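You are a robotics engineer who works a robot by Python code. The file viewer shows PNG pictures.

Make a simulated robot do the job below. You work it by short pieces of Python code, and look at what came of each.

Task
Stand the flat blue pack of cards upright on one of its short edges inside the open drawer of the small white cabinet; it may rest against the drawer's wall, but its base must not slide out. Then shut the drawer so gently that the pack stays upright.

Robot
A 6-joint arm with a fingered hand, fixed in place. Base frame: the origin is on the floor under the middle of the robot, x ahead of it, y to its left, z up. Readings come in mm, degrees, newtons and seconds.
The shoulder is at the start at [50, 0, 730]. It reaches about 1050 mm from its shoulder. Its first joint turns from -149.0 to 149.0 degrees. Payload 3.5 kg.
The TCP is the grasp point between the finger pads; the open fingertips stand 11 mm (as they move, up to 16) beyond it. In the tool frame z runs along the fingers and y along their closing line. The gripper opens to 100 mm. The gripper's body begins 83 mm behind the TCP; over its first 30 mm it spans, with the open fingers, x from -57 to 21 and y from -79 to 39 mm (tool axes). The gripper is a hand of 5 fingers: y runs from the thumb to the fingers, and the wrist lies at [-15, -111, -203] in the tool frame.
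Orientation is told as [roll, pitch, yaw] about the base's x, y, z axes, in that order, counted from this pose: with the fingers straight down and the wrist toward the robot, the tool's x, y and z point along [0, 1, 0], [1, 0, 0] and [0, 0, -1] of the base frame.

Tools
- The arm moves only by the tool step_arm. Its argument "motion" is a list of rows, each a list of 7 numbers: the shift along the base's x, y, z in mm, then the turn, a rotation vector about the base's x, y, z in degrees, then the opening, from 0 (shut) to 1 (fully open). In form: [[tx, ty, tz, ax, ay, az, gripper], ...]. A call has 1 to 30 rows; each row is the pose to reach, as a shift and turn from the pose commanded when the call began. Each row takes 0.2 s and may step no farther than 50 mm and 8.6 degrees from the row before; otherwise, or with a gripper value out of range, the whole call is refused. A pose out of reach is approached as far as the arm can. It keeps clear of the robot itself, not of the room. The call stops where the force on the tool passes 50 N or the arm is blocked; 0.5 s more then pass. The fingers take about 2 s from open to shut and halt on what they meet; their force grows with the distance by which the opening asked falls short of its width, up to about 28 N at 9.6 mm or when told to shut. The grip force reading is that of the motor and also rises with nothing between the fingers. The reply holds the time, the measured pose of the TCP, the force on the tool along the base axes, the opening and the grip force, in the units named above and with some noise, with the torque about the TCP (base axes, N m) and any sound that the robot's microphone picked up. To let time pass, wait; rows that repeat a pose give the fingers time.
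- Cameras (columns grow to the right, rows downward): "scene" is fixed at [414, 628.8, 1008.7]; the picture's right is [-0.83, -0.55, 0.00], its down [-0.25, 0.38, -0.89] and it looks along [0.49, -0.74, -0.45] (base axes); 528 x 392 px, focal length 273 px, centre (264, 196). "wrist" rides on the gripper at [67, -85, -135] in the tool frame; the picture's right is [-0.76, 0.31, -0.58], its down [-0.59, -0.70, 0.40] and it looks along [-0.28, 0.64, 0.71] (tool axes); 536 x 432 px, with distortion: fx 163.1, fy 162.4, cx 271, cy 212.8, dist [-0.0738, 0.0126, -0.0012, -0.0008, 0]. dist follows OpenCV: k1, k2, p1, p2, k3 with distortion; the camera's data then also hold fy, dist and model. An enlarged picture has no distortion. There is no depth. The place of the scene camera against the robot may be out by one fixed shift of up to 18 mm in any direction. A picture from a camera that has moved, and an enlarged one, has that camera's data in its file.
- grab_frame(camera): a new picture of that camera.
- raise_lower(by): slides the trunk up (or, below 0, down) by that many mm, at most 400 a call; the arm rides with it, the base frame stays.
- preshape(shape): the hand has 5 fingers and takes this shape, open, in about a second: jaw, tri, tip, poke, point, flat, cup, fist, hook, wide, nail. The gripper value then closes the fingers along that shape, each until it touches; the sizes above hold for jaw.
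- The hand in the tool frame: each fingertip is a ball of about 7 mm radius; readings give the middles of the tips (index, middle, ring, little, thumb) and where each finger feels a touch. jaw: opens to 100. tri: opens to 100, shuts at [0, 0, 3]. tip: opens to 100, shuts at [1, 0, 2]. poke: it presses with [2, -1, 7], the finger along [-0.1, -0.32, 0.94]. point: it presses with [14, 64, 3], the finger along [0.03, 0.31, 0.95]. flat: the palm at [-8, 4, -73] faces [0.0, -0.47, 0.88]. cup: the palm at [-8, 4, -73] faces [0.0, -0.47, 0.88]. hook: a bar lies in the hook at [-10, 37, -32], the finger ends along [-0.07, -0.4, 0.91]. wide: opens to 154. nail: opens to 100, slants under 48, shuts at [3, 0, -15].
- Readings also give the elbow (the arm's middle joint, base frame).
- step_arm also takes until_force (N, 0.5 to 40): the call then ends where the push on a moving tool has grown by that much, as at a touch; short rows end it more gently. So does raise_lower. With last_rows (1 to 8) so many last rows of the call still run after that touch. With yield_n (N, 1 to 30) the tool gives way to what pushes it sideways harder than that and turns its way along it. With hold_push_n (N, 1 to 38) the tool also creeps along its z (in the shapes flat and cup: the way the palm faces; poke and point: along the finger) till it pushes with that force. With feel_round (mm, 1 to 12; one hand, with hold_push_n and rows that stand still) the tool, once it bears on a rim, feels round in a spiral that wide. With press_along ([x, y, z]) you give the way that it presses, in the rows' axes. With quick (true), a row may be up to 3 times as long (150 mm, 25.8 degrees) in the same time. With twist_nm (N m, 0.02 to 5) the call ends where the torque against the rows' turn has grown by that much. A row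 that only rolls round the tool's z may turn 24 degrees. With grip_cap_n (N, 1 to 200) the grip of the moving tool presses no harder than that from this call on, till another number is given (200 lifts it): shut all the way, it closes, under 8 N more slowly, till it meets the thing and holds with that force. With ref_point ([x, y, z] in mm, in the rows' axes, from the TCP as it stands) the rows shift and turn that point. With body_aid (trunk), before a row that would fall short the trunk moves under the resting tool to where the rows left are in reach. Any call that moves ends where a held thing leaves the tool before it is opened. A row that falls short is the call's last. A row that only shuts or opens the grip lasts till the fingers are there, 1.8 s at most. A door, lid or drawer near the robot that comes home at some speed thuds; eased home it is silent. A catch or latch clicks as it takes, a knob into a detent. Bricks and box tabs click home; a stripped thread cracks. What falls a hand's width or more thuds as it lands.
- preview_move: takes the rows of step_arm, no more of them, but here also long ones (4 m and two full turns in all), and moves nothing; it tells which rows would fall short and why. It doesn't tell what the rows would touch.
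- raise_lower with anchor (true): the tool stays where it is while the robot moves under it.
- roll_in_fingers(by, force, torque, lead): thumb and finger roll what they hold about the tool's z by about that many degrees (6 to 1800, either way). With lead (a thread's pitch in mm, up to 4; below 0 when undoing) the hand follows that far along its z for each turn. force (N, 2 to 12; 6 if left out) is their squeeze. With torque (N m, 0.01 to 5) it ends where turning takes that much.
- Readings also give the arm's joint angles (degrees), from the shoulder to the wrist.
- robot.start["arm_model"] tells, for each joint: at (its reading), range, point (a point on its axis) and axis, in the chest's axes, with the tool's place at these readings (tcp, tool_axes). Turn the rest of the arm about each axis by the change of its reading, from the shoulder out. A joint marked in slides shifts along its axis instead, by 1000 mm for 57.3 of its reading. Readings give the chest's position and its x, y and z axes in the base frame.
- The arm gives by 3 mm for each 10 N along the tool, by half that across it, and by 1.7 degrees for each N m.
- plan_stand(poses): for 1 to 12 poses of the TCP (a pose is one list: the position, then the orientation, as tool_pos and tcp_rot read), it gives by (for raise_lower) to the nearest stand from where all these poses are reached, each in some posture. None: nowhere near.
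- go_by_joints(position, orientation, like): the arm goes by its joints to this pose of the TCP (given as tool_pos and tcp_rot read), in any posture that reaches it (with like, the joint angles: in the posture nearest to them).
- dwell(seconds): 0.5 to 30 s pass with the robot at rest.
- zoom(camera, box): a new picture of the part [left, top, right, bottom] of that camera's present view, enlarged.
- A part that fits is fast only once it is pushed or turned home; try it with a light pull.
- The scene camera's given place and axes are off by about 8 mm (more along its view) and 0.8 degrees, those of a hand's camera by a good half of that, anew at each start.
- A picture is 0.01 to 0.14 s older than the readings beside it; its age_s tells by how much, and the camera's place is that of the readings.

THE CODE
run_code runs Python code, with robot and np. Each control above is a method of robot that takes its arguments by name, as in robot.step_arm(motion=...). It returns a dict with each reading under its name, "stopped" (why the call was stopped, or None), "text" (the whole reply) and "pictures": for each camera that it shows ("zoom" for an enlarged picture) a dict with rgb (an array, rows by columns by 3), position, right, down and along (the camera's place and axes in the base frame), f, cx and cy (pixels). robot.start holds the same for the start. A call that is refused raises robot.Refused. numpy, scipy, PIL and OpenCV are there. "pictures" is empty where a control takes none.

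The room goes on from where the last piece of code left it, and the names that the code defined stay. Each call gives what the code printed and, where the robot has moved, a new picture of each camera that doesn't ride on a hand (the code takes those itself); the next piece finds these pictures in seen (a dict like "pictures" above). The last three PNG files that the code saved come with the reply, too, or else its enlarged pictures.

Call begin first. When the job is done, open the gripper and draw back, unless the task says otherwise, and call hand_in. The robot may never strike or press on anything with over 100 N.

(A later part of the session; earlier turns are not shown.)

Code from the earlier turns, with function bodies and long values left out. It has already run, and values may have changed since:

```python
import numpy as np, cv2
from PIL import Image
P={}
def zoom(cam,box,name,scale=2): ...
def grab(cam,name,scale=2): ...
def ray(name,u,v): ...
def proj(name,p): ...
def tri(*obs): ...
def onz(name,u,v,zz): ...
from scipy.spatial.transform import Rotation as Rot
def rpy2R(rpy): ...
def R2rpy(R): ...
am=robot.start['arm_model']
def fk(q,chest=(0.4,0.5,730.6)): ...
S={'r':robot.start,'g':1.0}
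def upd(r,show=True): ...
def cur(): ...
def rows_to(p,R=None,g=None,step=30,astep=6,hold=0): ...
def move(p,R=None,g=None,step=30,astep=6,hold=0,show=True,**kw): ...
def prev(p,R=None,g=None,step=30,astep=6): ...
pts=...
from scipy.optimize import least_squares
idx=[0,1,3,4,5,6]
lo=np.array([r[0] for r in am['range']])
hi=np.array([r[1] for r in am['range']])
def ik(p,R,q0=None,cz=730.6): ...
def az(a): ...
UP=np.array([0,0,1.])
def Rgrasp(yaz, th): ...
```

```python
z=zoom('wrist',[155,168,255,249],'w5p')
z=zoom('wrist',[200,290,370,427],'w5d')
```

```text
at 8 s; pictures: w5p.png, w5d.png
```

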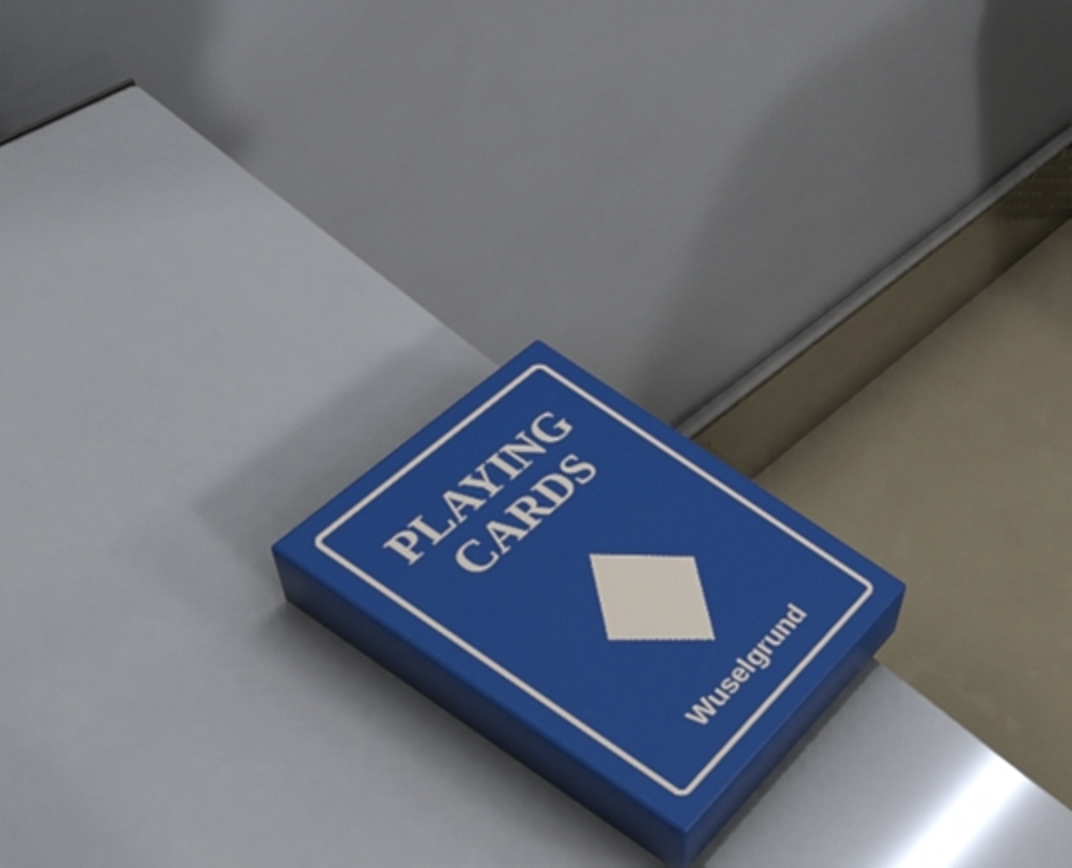

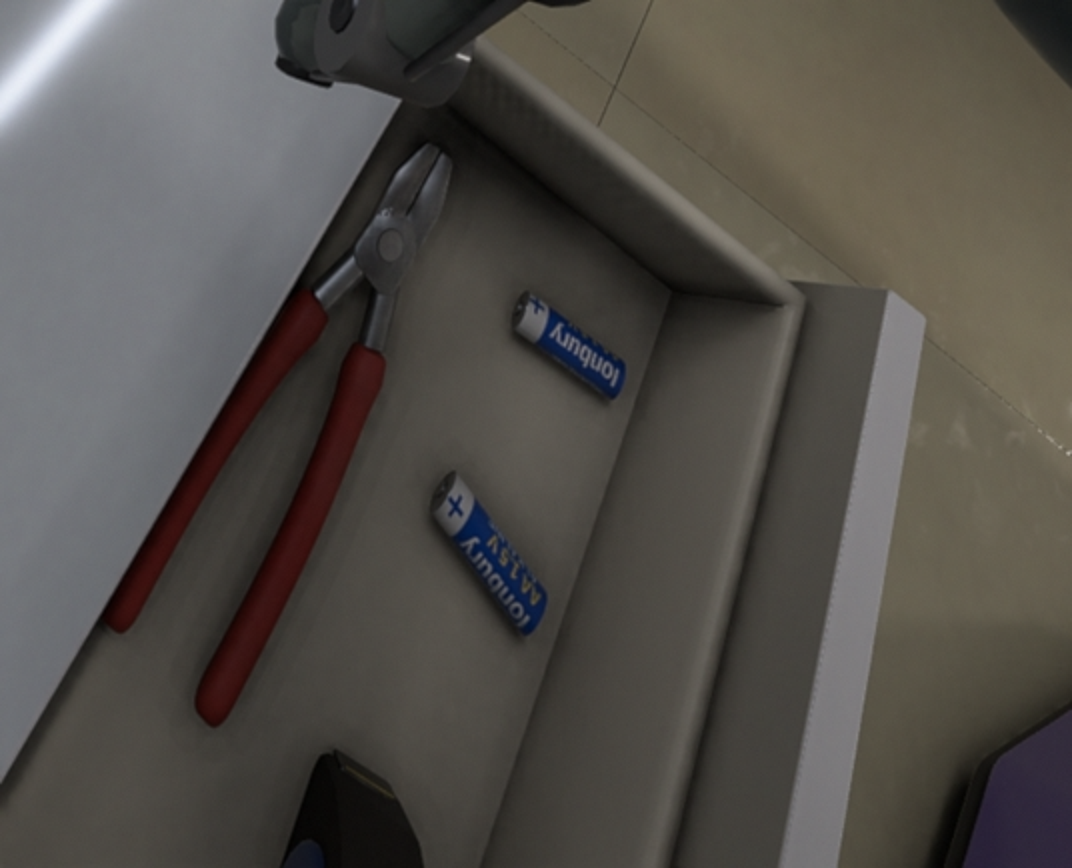

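```python
OBS={'topFL':[('w2',477,105),('w3z',656,37),('s1',180,345),('w4z',68,403)],
'topFR':[('w2',668,680),('w3z',823,758),('s1',733,286),('w4z',846,808)],
'topBR':[('w2',957,482),('w3p',883,225),('s1',393,81),('w5p',135,85),('s2',238,88)],
'dfLo':[('w2',152,186),('w3z',93,143),('s1',428,562)],'dfLi':[('w2',181,184),('w3z',156,138),('s1',413,546)],
'dfRo':[('s1',956,498),('w2',291,826),('w5d',926,318)],'dfRi':[('s1',935,484),('w2',322,810),('w5d',889,290)],
'pkFR':[('w2',832,596),('w3p',497,695),('s2',697,279),('w5p',906,586)],'pkBR':[('w2',901,533),('w3p',719,435),('s2',480,166),('w5p',539,340)],
'pkFL':[('w3p',378,377),('s2',504,303),('w5p',686,832)],'pkBL':[('w3p',610,176),('s2',297,186),('w5p',272,549),('w4z',896,421)],
'pkFLb':[('w3p',326,374),('s2',493,360),('w4z',845,541)],'pkBLb':[('w3p',558,177),('s2',284,244),('w5p',286,599)],'pkFRb':[('w3p',440,679),('s2',683,336),('w5p',895,632)],
'd1':[('w3p',513,383),('w5p',608,640),('w4z',902,504)],'d2':[('w3p',571,399),('w5p',590,554),('w4z',919,491)],'d3':[('w3p',554,490),('w5p',695,557),('w4z',930,518)],'d4':[('w3p',494,476),('w5p',716,640),('w4z',911,532)],
'stub':[('w2',447,382),('w3z',666,328),('s1',369,530),('w4y',670,166)],
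'bat1+':[('w2',311,505),('w3z',453,492),('w4y',577,457),('w5d',441,488)],'bat2+':[('w2',337,608),('w3z',468,624),('w4y',703,501),('w5d',519,309)],
'pivot':[('w2',420,545),('w3z',597,528),('w4y',760,351),('w5d',390,245)],
'flFR':[('w3z',294,833),('w4y',699,704),('w5d',670,291)],
'hL':[('s1',592,681),('w2',153,433)],'hR':[('s1',718,663),('w2',181,570)],
}
GRP={'w1':'a','w2':'a','w3':'b','w3z':'b','w3p':'b','w3y':'b','w4':'c','w4z':'c','w4y':'c','w5':'d','w5p':'d','w5d':'d'}
import copy
RAW={}
def camfix(z,d):
    M=np.array([z['right'],z['down'],z['along']],float).T
    U,_,Vt=np.linalg.svd(M); M=U@Vt
    M2=M@Rot.from_rotvec(np.radians(d[3:6])).as_matrix()
    o=dict(z); o['position']=np.array(z['position'],float)+M@d[:3]; o['right'],o['down'],o['along']=M2.T
    return o
def isscene(z): return np.linalg.norm(np.array(z['position'])-[414,628.8,1008.7])<60
def BA():
    global CAL,PT
    for n in P:
        if n not in RAW: RAW[n]=P[n]
    names=list(OBS); groups=sorted(set(GRP.values()))
    for n in RAW: P[n]=RAW[n]
    x0=np.r_[np.zeros(12+6*len(groups)),np.concatenate([tri(*OBS[k])[0] for k in names])]
    def setc(x):
        for n,z in RAW.items():
            if isscene(z): P[n]=camfix(z,x[6:12])
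            else:
                d=x[:6].copy()
                if n in GRP: g=groups.index(GRP[n]); d=d+x[12+6*g:18+6*g]
                P[n]=camfix(z,d)
    def f(x):
        setc(x); res=[x[:3]/3,x[3:6]/0.35,x[6:9]/12,x[9:12]/0.6]
        for g in range(len(groups)): res+= [x[12+6*g:15+6*g]/0.7,x[15+6*g:18+6*g]/0.15]
        pts=x[12+6*len(groups):].reshape(-1,3)
        for k,p in zip(names,pts):
            for n,u,v in OBS[k]: res.append((proj(n,p)-[u,v])/1.8)
        return np.concatenate(res)
    s=least_squares(f,x0,loss='soft_l1',f_scale=2); setc(s.x)
    CAL={'w':s.x[:6],'s':s.x[6:12]}
    cov=np.linalg.inv(s.jac.T@s.jac); sd=np.sqrt(np.diag(cov))
    PT=dict(zip(names,s.x[12+6*len(groups):].reshape(-1,3))); SD=sd[12+6*len(groups):].reshape(-1,3)
    print('cal',s.x[:12].round(2),'sd',sd[:12].round(2),'cost',s.cost)
    for i,k in enumerate(names): print(k,PT[k].round(1),SD[i].round(1),[round(float(np.linalg.norm(proj(n,PT[k])-[u,v])),1) for n,u,v in OBS[k]])
BA()
```

```text
cal [-2.41  3.95 -3.44 -0.2   0.08 -0.08  4.26  5.49  7.67 -0.1  -0.31  0.02] sd [1.74 1.66 2.82 0.16 0.16 0.22 6.14 5.41 6.51 0.18 0.25 0.28] cost 19.73515436179446
topFL [ 670.2 -494.6  446.7] [1.7 1.5 3.8] [1.2, 1.1, 0.2, 0.4]
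topFR [ 427.3 -741.1  447.8] [1.  1.6 4. ] [1.9, 1.7, 1.3, 2.6]
topBR [ 667.5 -981.2  448.6] [2.1 3.4 4.5] [0.1, 1.8, 1.1, 1.3, 0.8]
dfLo [ 512.7 -377.   425.9] [1.6 1.6 3.8] [1.2, 0.6, 1.1]
dfLi [ 522.4 -387.3  426. ] [1.6 1.5 3.8] [0.6, 0.8, 0.5]
dfRo [ 307.2 -583.6  426.2] [1.2 1.3 3.9] [0.4, 1.5, 1.2]
dfRi [ 316.6 -593.6  425.5] [1.1 1.3 3.9] [1.0, 0.4, 0.8]
pkFR [ 512.8 -838.4  466.4] [1.1 1.8 4. ] [1.6, 0.7, 0.7, 0.1]
pkBR [ 582.1 -897.5  466.9] [1.5 2.4 4.2] [1.5, 0.5, 0.3, 0.8]
pkFL [ 555.4 -789.   466.5] [1.1 1.5 3.9] [1.3, 1.1, 1.0]
pkBL [ 624.4 -847.3  467.5] [1.5 2.  4. ] [1.8, 0.5, 1.2, 0.9]
pkFLb [ 555.1 -788.9  448.7] [1.2 1.7 4. ] [0.3, 0.8, 2.0]
pkBLb [ 624.8 -848.3  448.3] [1.5 2.  4.1] [1.2, 0.6, 0.7]
pkFRb [ 512.6 -838.1  448.6] [1.1 1.8 4.1] [0.8, 0.8, 0.5]
d1 [ 568.3 -827.2  467.3] [1.3 2.  4.3] [0.1, 0.3, 1.1]
d2 [ 571.7 -845.8  467.3] [1.3 2.2 4.3] [0.3, 0.4, 2.7]
d3 [ 552.8 -845.1  467.2] [1.2 2.1 4.3] [0.7, 0.2, 3.2]
d4 [ 549.3 -826.9  466.8] [1.2 2.  4.2] [0.1, 0.1, 0.7]
stub [ 571.2 -607.4  302.9] [1.4 1.4 4.4] [0.9, 1.7, 0.4, 1.5]
bat1+ [ 453.5 -558.2  304.4] [1.3 1.2 4.6] [2.2, 0.8, 1.7, 0.7]
bat2+ [ 410.2 -602.2  306.1] [1.2 1.2 4.5] [1.2, 0.9, 1.1, 0.5]
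pivot [ 462.8 -634.9  309.4] [1.1 1.2 4.7] [1.1, 1.3, 0.5, 1.0]
flFR [ 332.5 -590.5  294. ] [1.7 1.3 5.4] [0.7, 1.4, 0.6]
hL [ 435.1 -453.5  341.6] [1.5 1.6 4.2] [0.2, 0.2]
hR [ 384.5 -504.2  342.4] [1.4 1.6 4.2] [0.3, 0.3]
at 8 s; pictures: none, as the robot has not moved
```

```python
O=PT['topFL'].copy(); O[2]=0
U=PT['topFR']-PT['topFL']; U2=PT['dfRo']-PT['dfLo']; N=PT['topBR']-PT['topFR']
for v in (U,U2,N,PT['pkBR']-PT['pkFR'],PT['pkBL']-PT['pkFL'],PT['pkFR']-PT['pkFL'],PT['pkBR']-PT['pkBL']): print(np.degrees(np.arctan2(v[1],v[0])).round(2),np.linalg.norm(v).round(1))
U=az(-134.8); N=az(-44.8)
def cab(p): p=np.array(p,float)-O; return np.array([p@U,p@N,p[2]]).round(1)
def base(u,n,z): return O+U*u+N*n+UP*z
for k in PT: print(k,cab(PT[k]))
def projN(name,pts):
    z=P[name]
    q=pts-z['position']; c=np.stack([q@z['right'],q@z['down'],q@z['along']],-1)
    x,y=c[...,0]/c[...,2],c[...,1]/c[...,2]
    if 'dist' in z and z['dist'] is not None:
        k1,k2,p1,p2,k3=z['dist']; r2=x*x+y*y; rad=1+k1*r2+k2*r2*r2
        x,y=x*rad+2*p1*x*y+p2*(r2+2*x*x), y*rad+p1*(r2+2*y*y)+2*p2*x*y
    return x*z['f']+z['cx'], y*z.get('fy',z['f'])+z['cy']
def ortho(name,zz,ur=(0,345),nr=(-220,30),s=3,fn='ortho.png',gain=1.6):
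    uu,nn=np.meshgrid(np.arange(ur[0],ur[1],1/s),np.arange(nr[1],nr[0],-1/s))
    pts=O+uu[...,None]*U+nn[...,None]*N+UP*zz
    mx,my=projN(name,pts)
    im=cv2.remap(P[name]['rgb'],mx.astype(np.float32),my.astype(np.float32),cv2.INTER_CUBIC)
    im=np.clip(im*gain,0,255).astype(np.uint8).copy()
    for u in range(int(np.ceil(ur[0]/20))*20,ur[1],20):
        x=int((u-ur[0])*s); cv2.line(im,(x,0),(x,im.shape[0]),(0,160,0),1); cv2.putText(im,str(u),(x+2,12),0,0.4,(255,255,0))
    for n in range(int(np.ceil(nr[0]/20))*20,nr[1],20):
        y=int((nr[1]-n)*s); cv2.line(im,(0,y),(im.shape[1],y),(0,160,0),1); cv2.putText(im,str(n),(2,y-2),0,0.4,(255,255,0))
    Image.fromarray(im).save(fn)
ortho('w3y',297)
print('wall top corner FR', [cab(tri(('w4y',727,820),('w5d',784,303),('w3y',343,822))[0]), tri(('w4y',727,820),('w5d',784,303),('w3y',343,822))[1]])
print('floor FL',cab(onz('w3z',271,240,296)),'wall top FL inner',cab(onz('w3z',222,197,385)))
print('tape btn',cab(tri(('w2',281,359),('w3z',385,338),('w4y',302,462))[0]))
print('handle mid',cab(tri(('s1',670,698),('w2',127,505))[0]))
```

```text
-134.57 346.1
-134.84 291.4
-45.0 339.6
-40.51 91.1
-40.26 90.3
-130.8 65.2
-130.14 65.6
topFL [  0.    0.  446.7]
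topFR [346.1   1.4 447.8]
topBR [347.3 341.  448.6]
dfLo [  27.6 -194.7  425.9]
dfLi [  28.  -180.5  426. ]
dfRo [ 318.9 -194.9  426.2]
dfRi [ 319.5 -181.1  425.5]
pkFR [354.9 130.6 466.4]
pkBR [348.  221.4 466.9]
pkFL [289.8 126.  466.5]
pkBL [282.7 216.  467.5]
pkFLb [290.  125.8 448.7]
pkBLb [283.  217.1 448.3]
pkFRb [354.8 130.2 448.6]
d1 [307.8 162.  467.3]
d2 [318.7 177.6 467.3]
d3 [331.5 163.7 467.2]
d4 [321.  148.4 466.8]
stub [149.8   9.2 302.9]
bat1+ [ 197.9 -108.9  304.4]
bat2+ [ 259.6 -108.7  306.1]
pivot [245.8 -48.3 309.4]
flFR [ 306.1 -172.1  294. ]
hL [ 136.5 -195.8  341.6]
hR [ 208.2 -195.9  342.4]
wall top corner FR [array([ 306.2, -172.2,  381.9]), [0.6, 0.5, 0.9]]
floor FL [  40.9 -171.4  296. ] wall top FL inner [  41.6 -171.8  385. ]
tape btn [ 115.6 -126.1  358.7]
handle mid [ 168.4 -213.5  338.9]
at 8 s; pictures: ortho.png
```

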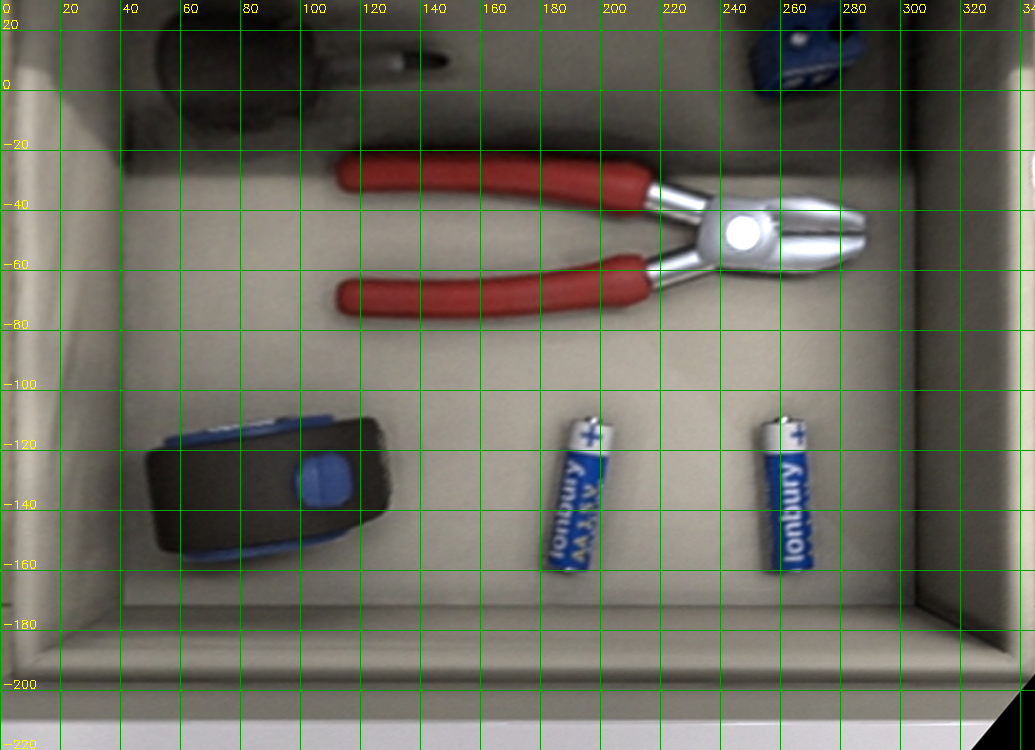

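```python
def grip(g,show=False,**kw):
    S['g']=g
    r=upd(robot.step_arm(motion=[[0,0,0,0,0,0,g]]*2,**kw),show)
    return r
for sh in ['jaw','tri','tip']:
    r=upd(robot.preshape(shape=sh),False); S['g']=1
    print(sh,r['finger_gap'],r['fingertips'])
    for g in [0.82,0.65,0.4,0.19]:
        r=grip(g); print('  ',g,r['finger_gap'],r['gripper_force'],r['fingertips'])
    r=grip(1.0)
r=grip(0.65)
print(r['text'])
z=zoom('scene',[390,100,470,180],'s5')
z=zoom('wrist',[200,140,400,340],'w5h')
```

```text
jaw 100.0 [[5.6, 55.2, -0.1], [-10.9, 57.5, 3.8], [-28.6, 56.4, -0.3], [-42.8, 53.1, -21.3], [0.5, -57.6, 3.4]]
   0.82 83.6 0.0 [[6.3, 48.1, 2.4], [-10.8, 48.1, 4.0], [-27.0, 49.3, 0.9], [-42.5, 48.0, -18.7], [-0.2, -48.8, 3.3]]
   0.65 65.6 0.0 [[6.2, 40.2, 4.0], [-10.2, 38.7, 4.4], [-26.9, 41.3, -0.4], [-43.1, 40.5, -14.6], [-0.7, -40.8, 3.3]]
   0.4 41.1 0.0 [[6.5, 27.9, 4.4], [-11.0, 26.6, 3.8], [-27.3, 28.0, 0.6], [-43.4, 29.3, -11.9], [-0.2, -28.1, 2.5]]
   0.19 18.6 0.0 [[5.7, 16.2, 3.9], [-10.5, 17.2, 4.3], [-27.3, 17.4, 0.8], [-42.2, 18.8, -12.1], [0.2, -16.7, 3.9]]
tri 100.1 [[8.9, 56.1, 0.7], [-9.4, 57.4, 4.0], [-23.9, -15.0, -36.3], [-34.5, -12.1, -40.3], [0.0, -57.6, 3.5]]
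   0.82 82.4 0.1 [[9.4, 48.5, 1.9], [-8.8, 47.6, 3.8], [-24.5, -16.6, -41.2], [-33.7, -16.4, -48.9], [0.5, -49.1, 3.1]]
   0.65 66.6 0.0 [[8.8, 39.3, 3.5], [-9.1, 40.4, 3.4], [-24.5, -16.6, -41.2], [-33.7, -16.4, -48.9], [0.1, -39.7, 3.1]]
   0.4 39.4 0.0 [[8.6, 26.5, 4.0], [-9.3, 27.3, 3.6], [-24.5, -16.6, -41.2], [-33.7, -16.4, -48.9], [-0.6, -27.3, 2.7]]
   0.19 19.8 0.0 [[7.8, 12.6, 3.4], [-9.0, 14.2, 2.9], [-23.9, -16.8, -41.9], [-33.4, -15.9, -50.3], [-0.6, -13.0, 0.7]]
tip 100.0 [[1.9, 55.8, 0.0], [-9.3, -7.7, -25.7], [-24.2, -16.7, -40.3], [-32.8, -15.9, -48.8], [0.3, -57.8, 3.1]]
   0.82 88.2 0.0 [[-0.5, 46.7, 1.1], [-9.3, -12.0, -32.6], [-24.1, -15.4, -41.0], [-32.8, -15.9, -48.8], [-0.2, -49.3, 3.4]]
   0.65 64.1 0.1 [[0.6, 38.9, 3.0], [-9.3, -12.0, -32.6], [-24.1, -15.4, -41.0], [-34.1, -15.7, -48.0], [-0.1, -40.2, 2.6]]
   0.4 34.5 0.1 [[-0.2, 27.0, 4.3], [-9.3, -12.0, -32.6], [-22.9, -17.3, -41.3], [-33.2, -15.8, -48.7], [-0.4, -27.7, 3.0]]
   0.19 17.7 0.0 [[-0.1, 16.1, 3.9], [-9.1, -10.7, -32.7], [-23.8, -16.7, -41.5], [-33.2, -15.8, -48.7], [-0.2, -17.2, 3.5]]
time_s: 40.0
tool_pos: [506.1, -734.7, 605.1]
tcp_rot: [19.6, 0.0, -120.4]
ft_force: [0.3, 0.4, 0.0]
mean force: [-0.02, 0.06, -0.04]
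wrist_torque: [0.0, 0.01, 0.0]
finger_gap: 66.1
gripper_force: 0.1
shape: tip
fingertips: [[0.7, 38.3, 2.6], [-9.3, -12.2, -32.2], [-23.1, -17.0, -40.3], [-33.2, -15.8, -48.7], [-0.2, -41.7, 2.4]]
joint angles: [53.6, 94.7, 0.0, 15.1, -29.5, -65.1, 78.8]
elbow: [432.9, -514.2, 783.9]
joints allow a turn about the tool's z of: [40.0, -140.0]
trunk travel left (down, up): [-225.0, 485.0]
chest position: [0.7, 0.3, 730.6]
chest axes: [[1.0, 0.0, -0.0004], [0.0, 1.0, 0.0008], [0.0004, -0.0008, 1.0]]
at 40 s; pictures: scene, s5.png, w5h.png
```

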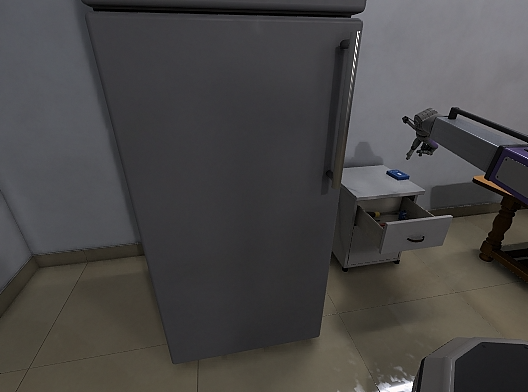

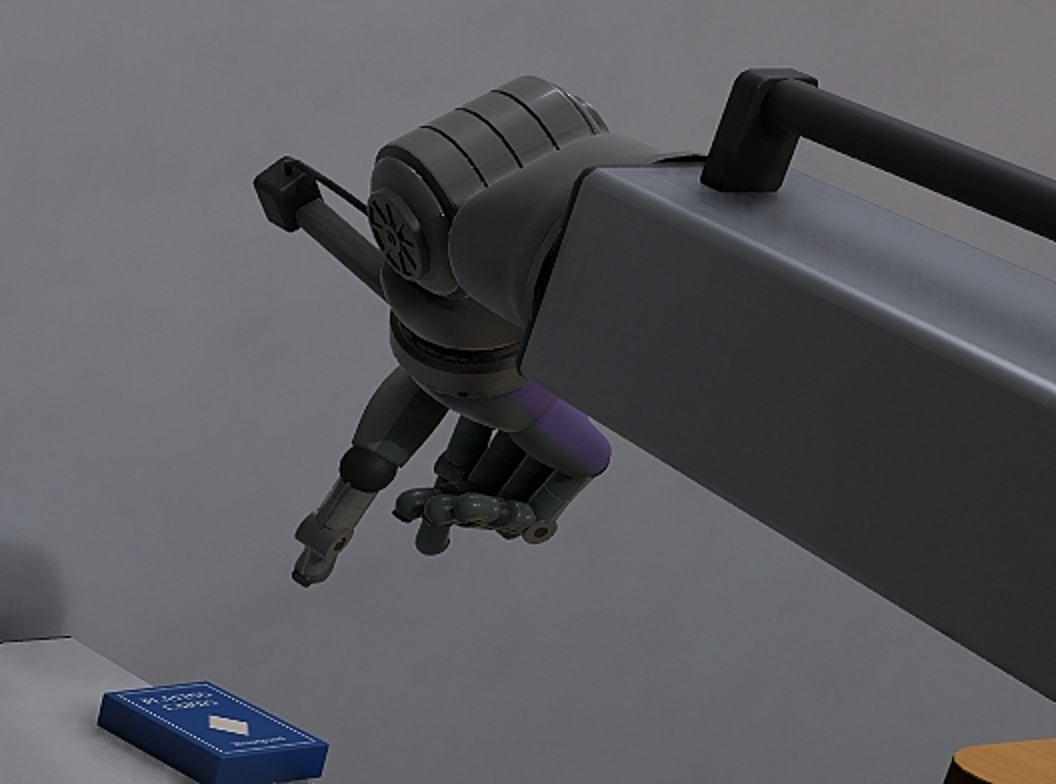

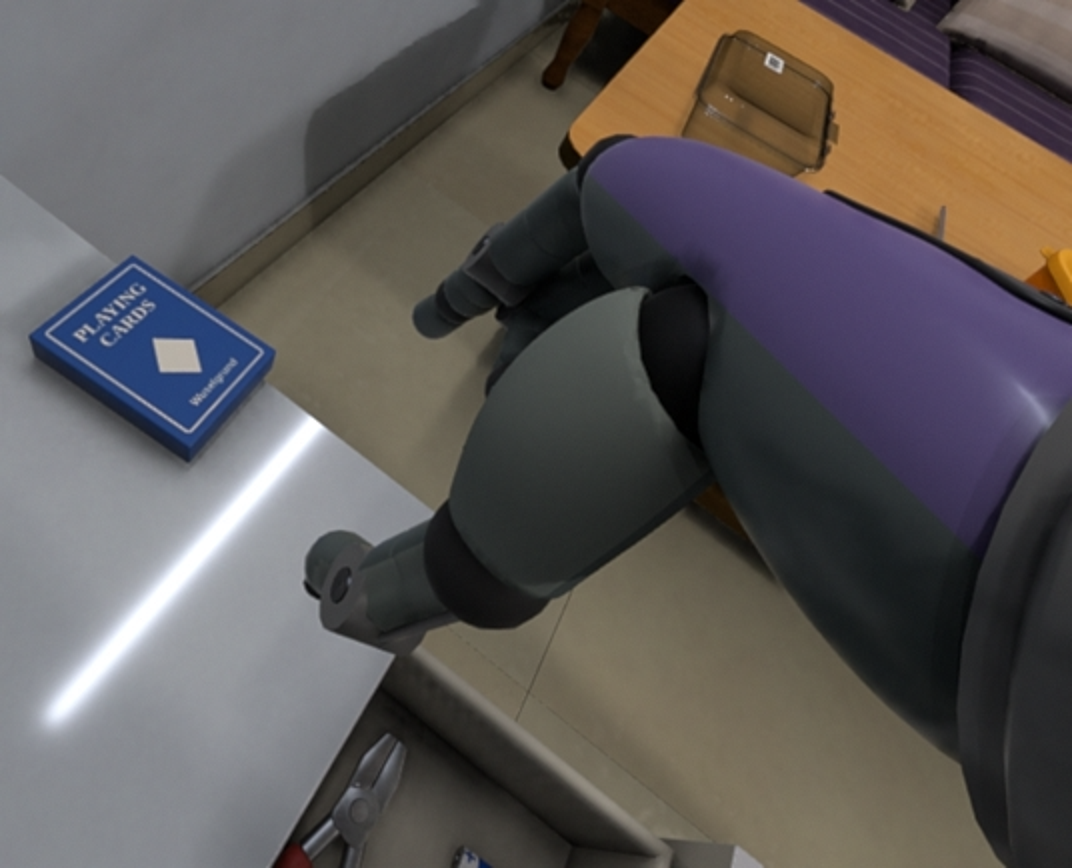

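```python
r=upd(robot.preshape(shape='jaw'),False); S['g']=1
A=az(-40.4); Y=az(-130.4)
near=(PT['pkFL']+PT['pkFR'])/2
ZT=448.0
def pickpose(th,along=17,h=11.5):
    R=Rgrasp(-130.4,th)
    p=near+A*along; p[2]=ZT+h
    return p-R@np.array([0,0,3.3]),R
for cz in (730.6,650,600):
    print('cz',cz)
    for th in (35,40,45):
        p,R=pickpose(th); print(th,p.round(1),ik(p,R,[53,80,0,17,-50,-40,110],cz))
    th=42
    for ph in (-20,0,20,45):
        p=base(170,75,ZT+74)
        print(' place',ph,ik(p,Rgrasp(ph,-(90-th)),[53,80,0,12,10,-40,-30],cz),' regrasp',ik(p,Rgrasp(ph-90,0),[53,80,0,12,10,-60,30],cz))
    for ya in (45.2,-134.8):
        print(' drawer',ya,ik(base(229,-118,370),Rgrasp(ya,0),[53,80,0,12,40 if ya>0 else -40,-80,-100 if ya>0 else 100],cz))
```

```text
cz 730.6
35 [ 545.6 -823.5  462.2] (array([ 54.4,  82.1,   0. ,  19.2, -39.8, -47.6, 106.3]), False, np.float64(0.0))
40 [ 545.5 -823.3  462. ] (array([ 54.7,  81.2,   0. ,  18.5, -42.1, -43. , 111.2]), True, np.float64(0.0))
45 [ 545.3 -823.2  461.8] (array([ 54.9,  80.1,   0. ,  18. , -45.3, -38.4, 117. ]), True, np.float64(0.0))
 place -20 (array([ 45.1,  85. ,   0. ,  13. , -31.4, -32.8, -23.7]), True, np.float64(0.0))  regrasp (array([ 44.1,  89.6,   0. ,  18.6, -34.6, -75.4,  70.6]), True, np.float64(0.0))
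 place 0 (array([ 50.1,  84.8,   0. ,  12.1,  10. , -27.6, -73.3]), True, np.float64(0.0))  regrasp (array([ 46. ,  89.5,   0. ,  16.9, -27.7, -64. ,  50.6]), True, np.float64(0.0))
 place 20 (array([  55.1,   84.9,    0. ,   12.8,   42.5,  -39.4, -114.3]), True, np.float64(0.0))  regrasp (array([ 48.7,  89.5,   0. ,  16. , -15.4, -55.5,  26.2]), True, np.float64(0.0))
 place 45 (array([  59.9,   85.2,    0. ,   15.5,   55.9,  -62.5, -138.9]), True, np.float64(0.0))  regrasp (array([ 52.3,  89.5,   0. ,  16. ,   5.5, -52.9,  -9.2]), True, np.float64(0.0))
 drawer 45.2 (array([  65.2,   77.8,    0. ,   15.4,   34.4,  -92.1, -113.5]), True, np.float64(0.0))
 drawer -134.8 (array([ 47.6,  76.5,   0. ,  11.2, -38. , -77.5,  96. ]), True, np.float64(0.0))
cz 650
35 [ 545.6 -823.5  462.2] (array([ 54.4,  87.8,   0. ,  18.8, -36.8, -52.1, 101.7]), True, np.float64(0.0))
40 [ 545.5 -823.3  462. ] (array([ 54.7,  86.9,   0. ,  18. , -38.4, -47.4, 106. ]), True, np.float64(0.0))
45 [ 545.3 -823.2  461.8] (array([ 54.9,  85.9,   0. ,  17.4, -40.6, -42.6, 110.9]), True, np.float64(0.0))
 place -20 (array([ 45.1,  91.5,   0. ,  12.8, -26.9, -38.5, -29.1]), True, np.float64(0.0))  regrasp (array([ 44.1,  95.3,   0. ,  18.7, -33.9, -80.2,  67.3]), True, np.float64(0.0))
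 place 0 (array([ 50.1,  91.5,   0. ,  12. ,   8.2, -34.3, -71.3]), True, np.float64(0.0))  regrasp (array([ 46. ,  95.5,   0. ,  17.1, -26.5, -69.2,  47.7]), True, np.float64(0.0))
 place 20 (array([  55.1,   91.5,    0. ,   12.7,   37.8,  -44.5, -108. ]), True, np.float64(0.0))  regrasp (array([ 48.7,  95.6,   0. ,  16.2, -14.4, -61.3,  24.4]), True, np.float64(0.0))
 place 45 (array([  59.9,   91.4,    0. ,   15.4,   53.5,  -66.1, -133.4]), True, np.float64(0.0))  regrasp (array([ 52.3,  95.6,   0. ,  16.2,   5.2, -59. ,  -8.5]), True, np.float64(0.0))
 drawer 45.2 (array([  65.2,   83.9,    0. ,   14.7,   34.7,  -97.2, -110. ]), True, np.float64(0.0))
 drawer -134.8 (array([ 47.7,  83.3,   0. ,  10.4, -37.3, -82.9,  91.8]), True, np.float64(0.0))
cz 600
35 [ 545.6 -823.5  462.2] (array([ 54.4,  91.4,   0. ,  18.7, -35.3, -55. ,  99.1]), True, np.float64(0.0))
40 [ 545.5 -823.3  462. ] (array([ 54.7,  90.5,   0. ,  18. , -36.4, -50.2, 103.1]), True, np.float64(0.0))
45 [ 545.3 -823.2  461.8] (array([ 54.9,  89.6,   0. ,  17.3, -38.2, -45.5, 107.6]), True, np.float64(0.0))
 place -20 (array([ 45.1,  95.6,   0. ,  13. , -24.8, -42.2, -31.9]), True, np.float64(0.0))  regrasp (array([ 44.1,  98.8,   0. ,  19.1, -33.6, -83.1,  65.3]), False, np.float64(0.0))
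 place 0 (array([ 50.1,  95.7,   0. ,  12.2,   7.5, -38.4, -70.3]), True, np.float64(0.0))  regrasp (array([ 46. ,  99.1,   0. ,  17.5, -26. , -72.5,  46. ]), True, np.float64(0.0))
 place 20 (array([  55.1,   95.6,    0. ,   12.8,   35.5,  -47.7, -104.6]), True, np.float64(0.0))  regrasp (array([ 48.7,  99.3,   0. ,  16.6, -14. , -64.9,  23.4]), True, np.float64(0.0))
 place 45 (array([  59.9,   95.2,    0. ,   15.6,   52.2,  -68.4, -130.1]), True, np.float64(0.0))  regrasp (array([ 52.3,  99.3,   0. ,  16.6,   5. , -62.6,  -8.1]), True, np.float64(0.0))
 drawer 45.2 (array([  65.2,   87.8,    0. ,   14.5,   35. , -100.4, -107.8]), True, np.float64(0.0))
 drawer -134.8 (array([ 47.7,  87.6,   0. ,  10.2, -37. , -86.4,  89.2]), True, np.float64(0.0))
at 41 s; pictures: scene
```

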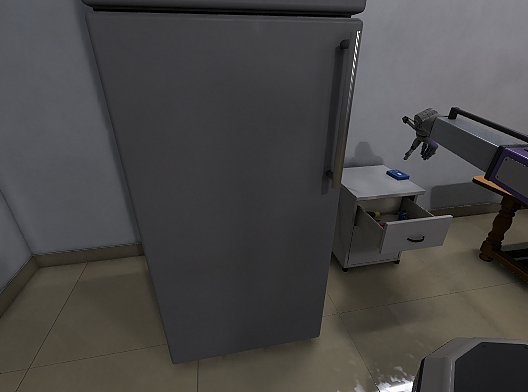

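```python
def zoom(cam,box,name,scale=2):
    r=robot.zoom(camera=cam, box=box)
    z=r['pictures']['zoom']; z['scale']=scale; RAW[name]=z
    P[name]=camfix(z,CAL['s' if cam=='scene' else 'w'])
    im=Image.fromarray(z['rgb'])
    if scale!=1: im=im.resize((im.width*scale,im.height*scale),Image.BICUBIC)
    im.save(name+'.png'); return P[name]
def grab(cam,name,scale=2):
    r=robot.grab_frame(camera=cam)
    z=r['pictures'][cam]; z['scale']=scale; RAW[name]=z
    P[name]=camfix(z,CAL['s' if cam=='scene' else 'w'])
    im=Image.fromarray(z['rgb'])
    if scale!=1: im=im.resize((im.width*scale,im.height*scale),Image.BICUBIC)
    im.save(name+'.png'); return P[name]
def tips():
    p,R=cur(); return p+np.array(S['r']['fingertips'])@R.T
def mark(name,pts,balls=(),gain=1.0):
    z=P[name]; s=z['scale']
    im=cv2.resize(z['rgb'],None,fx=s,fy=s,interpolation=cv2.INTER_CUBIC)
    im=np.clip(im*gain,0,255).astype(np.uint8).copy()
    for p in pts:
        u,v=proj(name,p); cv2.drawMarker(im,(int(round(u)),int(round(v))),(255,0,0),cv2.MARKER_CROSS,10,1)
    for p in balls:
        u,v=proj(name,p); d=(np.array(p)-z['position'])@z['along']
        cv2.circle(im,(int(round(u)),int(round(v))),int(7*z['f']*s/d),(0,255,0),1)
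    Image.fromarray(im).save(name+'.png')
pg,Rg=pickpose(42)
prev(pg+UP*55-A*10,Rg)
r=move(pg+UP*55-A*10,Rg,g=0.92,hold=2)
print([cab(t) for t in tips()])
zoom('wrist',[180,160,340,330],'w6'); mark('w6',[PT[k] for k in PT if k.startswith('pk')],tips())
zoom('scene',[365,125,445,195],'s6'); mark('s6',[PT[k] for k in PT if k.startswith('pk')],tips())
```

```text
every row is in reach
fingertips at the last pose, as now bent (base frame): [[505.0, -862.0, 521.0], [499.0, -855.0, 506.0], [489.0, -845.0, 496.0], [476.0, -823.0, 499.0], [577.0, -775.0, 515.0]]
{'time_s': 42.5, 'tool_pos': [537.2, -815.0, 518.7], 'tcp_rot': [41.9, 0.1, -130.3], 'ft_force': [-0.3, -0.6, -1.2], 'wrist_torque': [0.0, -0.01, 0.02], 'finger_gap': 93.4, 'gripper_force': 0.0, 'joint angles': [54.8, 84.8, 0.0, 17.1, -40.2, -44.0, 109.2], 'stopped': None}
[array([371.9, 140.8, 522.2]), array([374.3, 130.3, 508. ]), array([375. , 114.7, 500.2]), array([373.8,  90.3, 504.1]), array([268.2, 129.5, 517. ])]
at 43 s; pictures: scene, w6.png, s6.png
```

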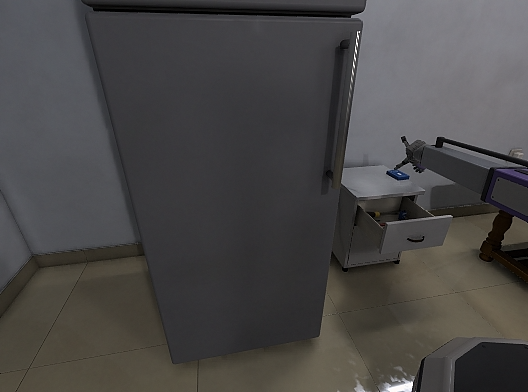

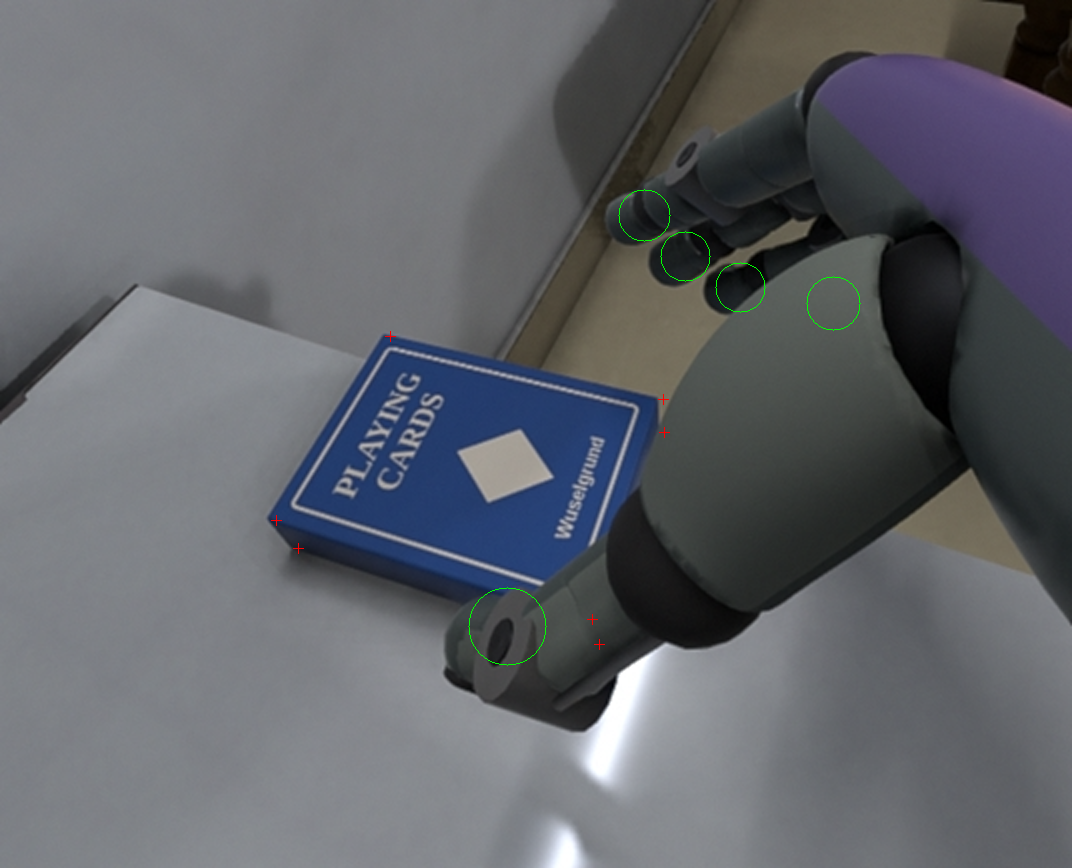

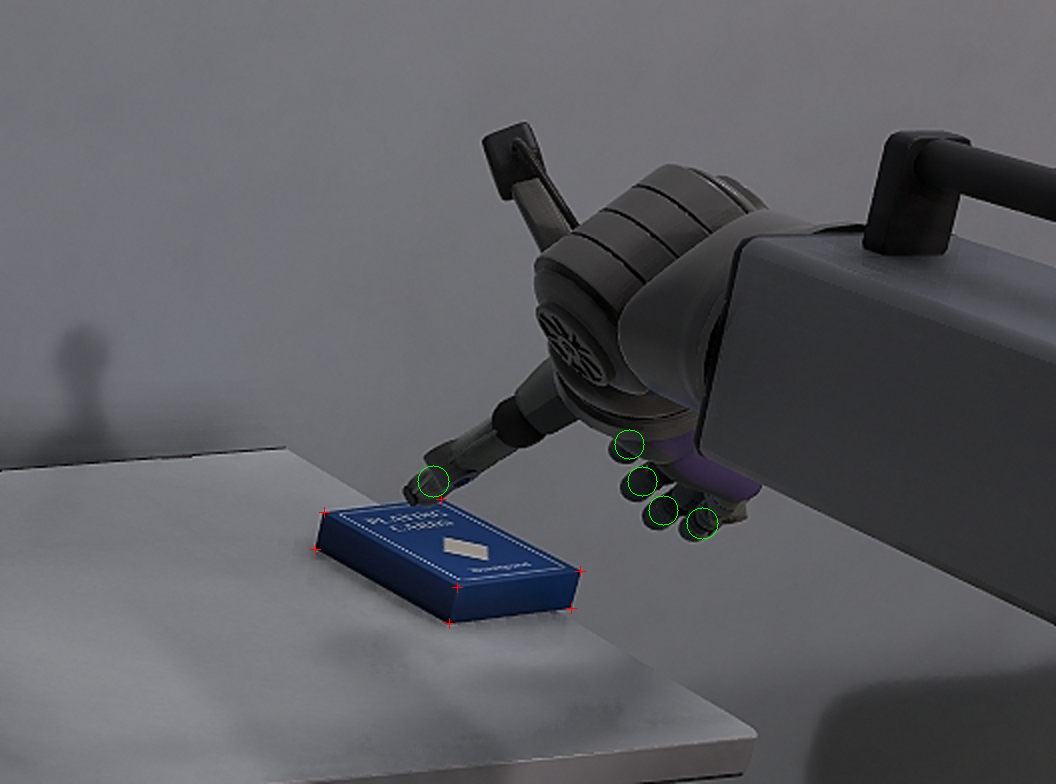

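```python
r=move(pg+UP*20,Rg,step=15,hold=2,until_force=3)
print([cab(t) for t in tips()])
r=move(pg-UP*10,Rg,step=2,until_force=2)
print(r['text'])
print([cab(t) for t in tips()])
zoom('wrist',[180,160,340,330],'w7'); mark('w7',[PT[k] for k in PT if k.startswith('pk')],tips())
zoom('scene',[375,145,435,200],'s7'); mark('s7',[PT[k] for k in PT if k.startswith('pk')],tips())
```

```text
{'time_s': 44.6, 'tool_pos': [545.4, -824.6, 480.7], 'tcp_rot': [41.9, 0.1, -130.3], 'ft_force': [1.0, -0.3, -0.2], 'wrist_torque': [-0.01, -0.03, 0.01], 'finger_gap': 93.4, 'gripper_force': 0.0, 'joint angles': [54.8, 82.2, 0.0, 18.1, -42.1, -42.1, 111.8], 'stopped': None}
[array([373. , 153.4, 484.2]), array([375.4, 142.9, 470. ]), array([376. , 127.3, 462.2]), array([374.8, 102.9, 466.1]), array([269.2, 142.1, 479. ])]
{'time_s': 47.7, 'tool_pos': [546.3, -824.2, 461.6], 'tcp_rot': [42.3, 0.0, -130.3], 'ft_force': [0.3, -0.9, 1.1], 'wrist_torque': [0.03, -0.06, -0.02], 'finger_gap': 93.3, 'gripper_force': 0.1, 'joint angles': [54.8, 80.8, 0.0, 18.3, -43.4, -40.8, 113.6], 'stopped': "stopped in row 13: the force on the tool changed by as much as was asked; the commanded pose now lies on the row's line, as far along as the tool got"}
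time_s: 47.7
tool_pos: [546.3, -824.2, 461.6]
tcp_rot: [42.3, 0.0, -130.3]
ft_force: [0.3, -0.9, 1.1]
wrist_torque: [0.03, -0.06, -0.02]
finger_gap: 93.3
gripper_force: 0.1
shape: jaw
fingertips: [[6.4, 51.4, 0.9], [-11.0, 53.0, 4.4], [-27.8, 52.4, -0.2], [-43.3, 49.3, -19.3], [0.4, -54.1, 2.6]]
touch: [-, -, -, -, [-4.3, -58.9, 10.6]]
joint angles: [54.8, 80.8, 0.0, 18.3, -43.4, -40.8, 113.6]
elbow: [447.7, -566.1, 618.3]
joints allow a turn about the tool's z of: [10.0, -50.0]
trunk travel left (down, up): [-225.0, 485.0]
chest position: [0.7, 0.2, 730.6]
chest axes: [[1.0, 0.0, -0.0004], [0.0, 1.0, 0.0009], [0.0004, -0.0009, 1.0]]
stopped in row 13: the force on the tool changed by as much as was asked; the commanded pose now lies on the row's line, as far along as the tool got
[array([372. , 153.7, 465.2]), array([374.5, 143.3, 450.9]), array([375.1, 127.8, 443. ]), array([373.9, 103.3, 446.7]), array([267.1, 142.1, 459.9])]
at 48 s; pictures: scene, w7.png, s7.png
```

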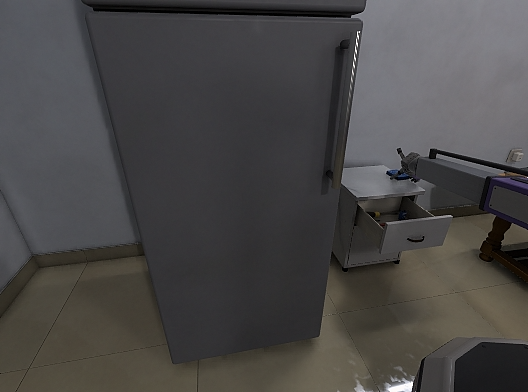

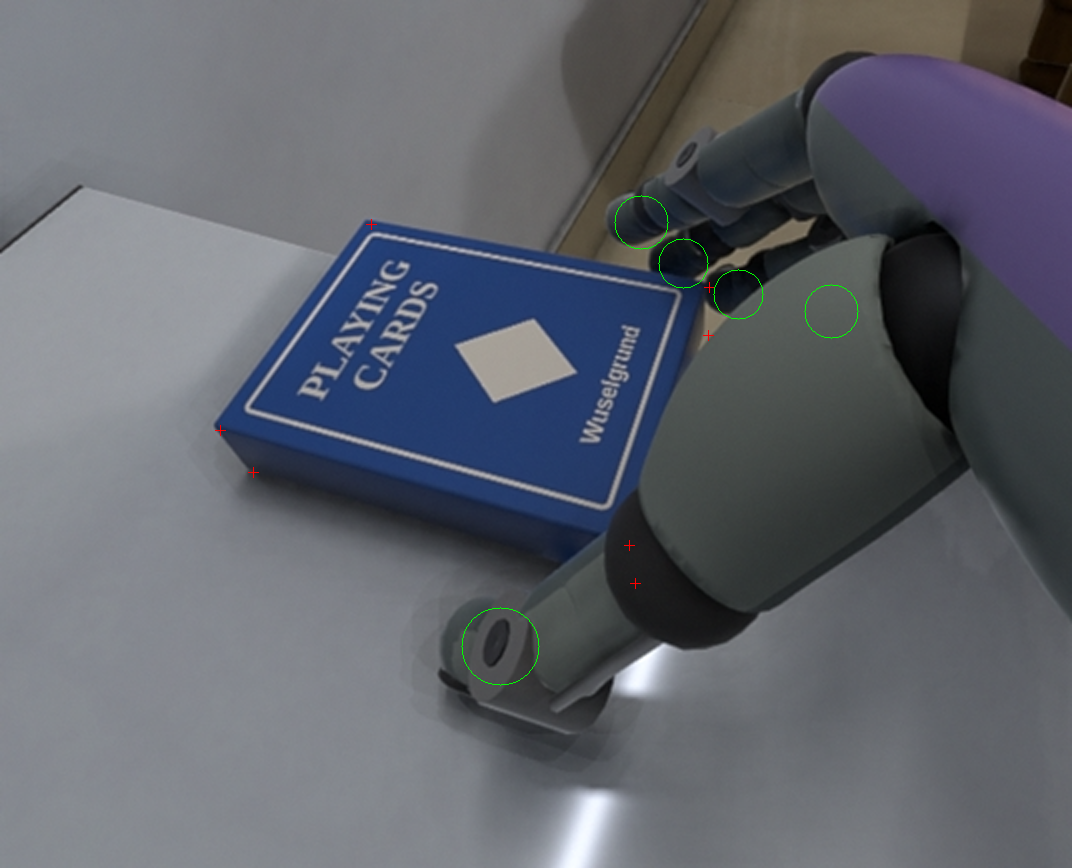

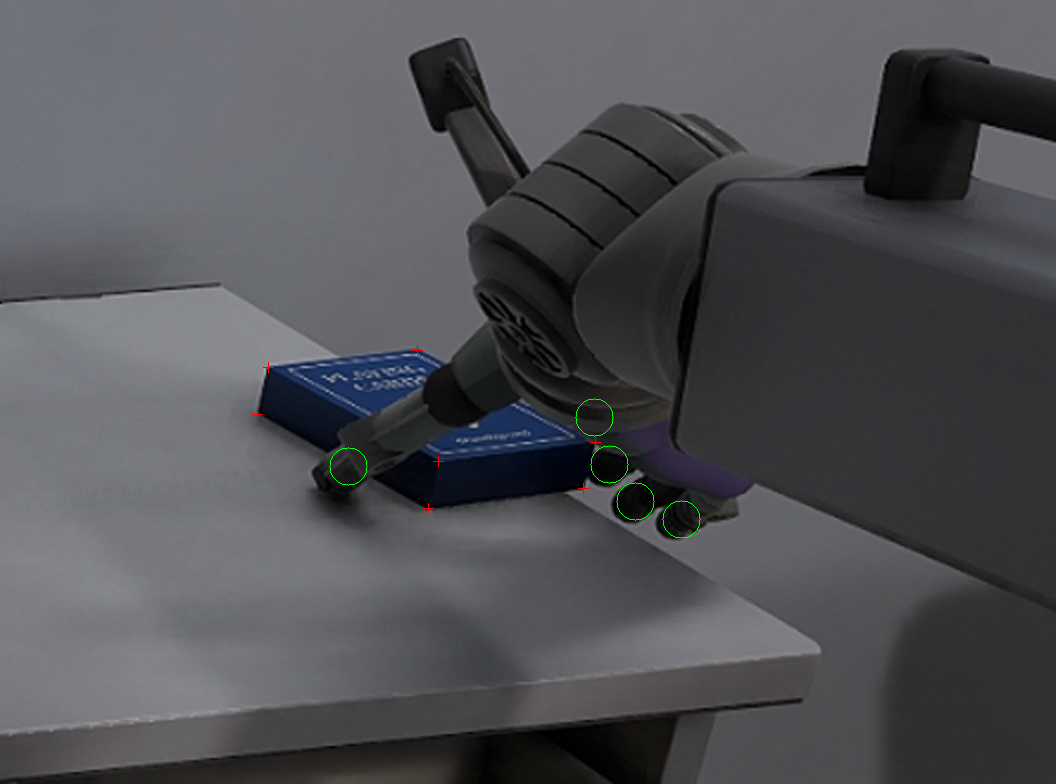

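```python
ZT=451.0
p=pg.copy(); p[2]=465.0
r=move(p,Rg,hold=2)
r=upd(robot.step_arm(motion=[[0,0,0,0,0,0,g] for g in (0.86,0.80,0.75,0.72,0.72)])); S['g']=0.72
print([cab(t) for t in tips()], r.get('touch'))
zoom('wrist',[180,160,340,330],'w8'); mark('w8',[],tips())
zoom('scene',[375,145,435,200],'s8'); mark('s8',[],tips())
```

```text
{'time_s': 48.6, 'tool_pos': [544.2, -823.5, 464.5], 'tcp_rot': [41.7, 0.1, -130.3], 'ft_force': [0.0, -0.5, -0.6], 'wrist_torque': [-0.05, 0.01, 0.0], 'finger_gap': 90.7, 'gripper_force': 0.0, 'joint angles': [54.8, 81.2, 0.0, 18.2, -42.7, -41.5, 112.7], 'stopped': None}
{'time_s': 50.2, 'tool_pos': [544.0, -823.2, 464.2], 'tcp_rot': [41.7, 0.1, -130.3], 'ft_force': [-0.2, -0.2, 0.5], 'wrist_torque': [-0.02, 0.01, 0.02], 'finger_gap': 72.9, 'gripper_force': 0.0, 'joint angles': [54.8, 81.1, 0.0, 18.2, -42.8, -41.4, 112.7], 'stopped': None}
[array([364.2, 151.9, 466.9]), array([365.1, 140.1, 454.4]), array([367. , 124.2, 445.9]), array([369.6, 102.8, 447.3]), array([279.1, 139.9, 462.4])] None
at 50 s; pictures: scene, w8.png, s8.png
```

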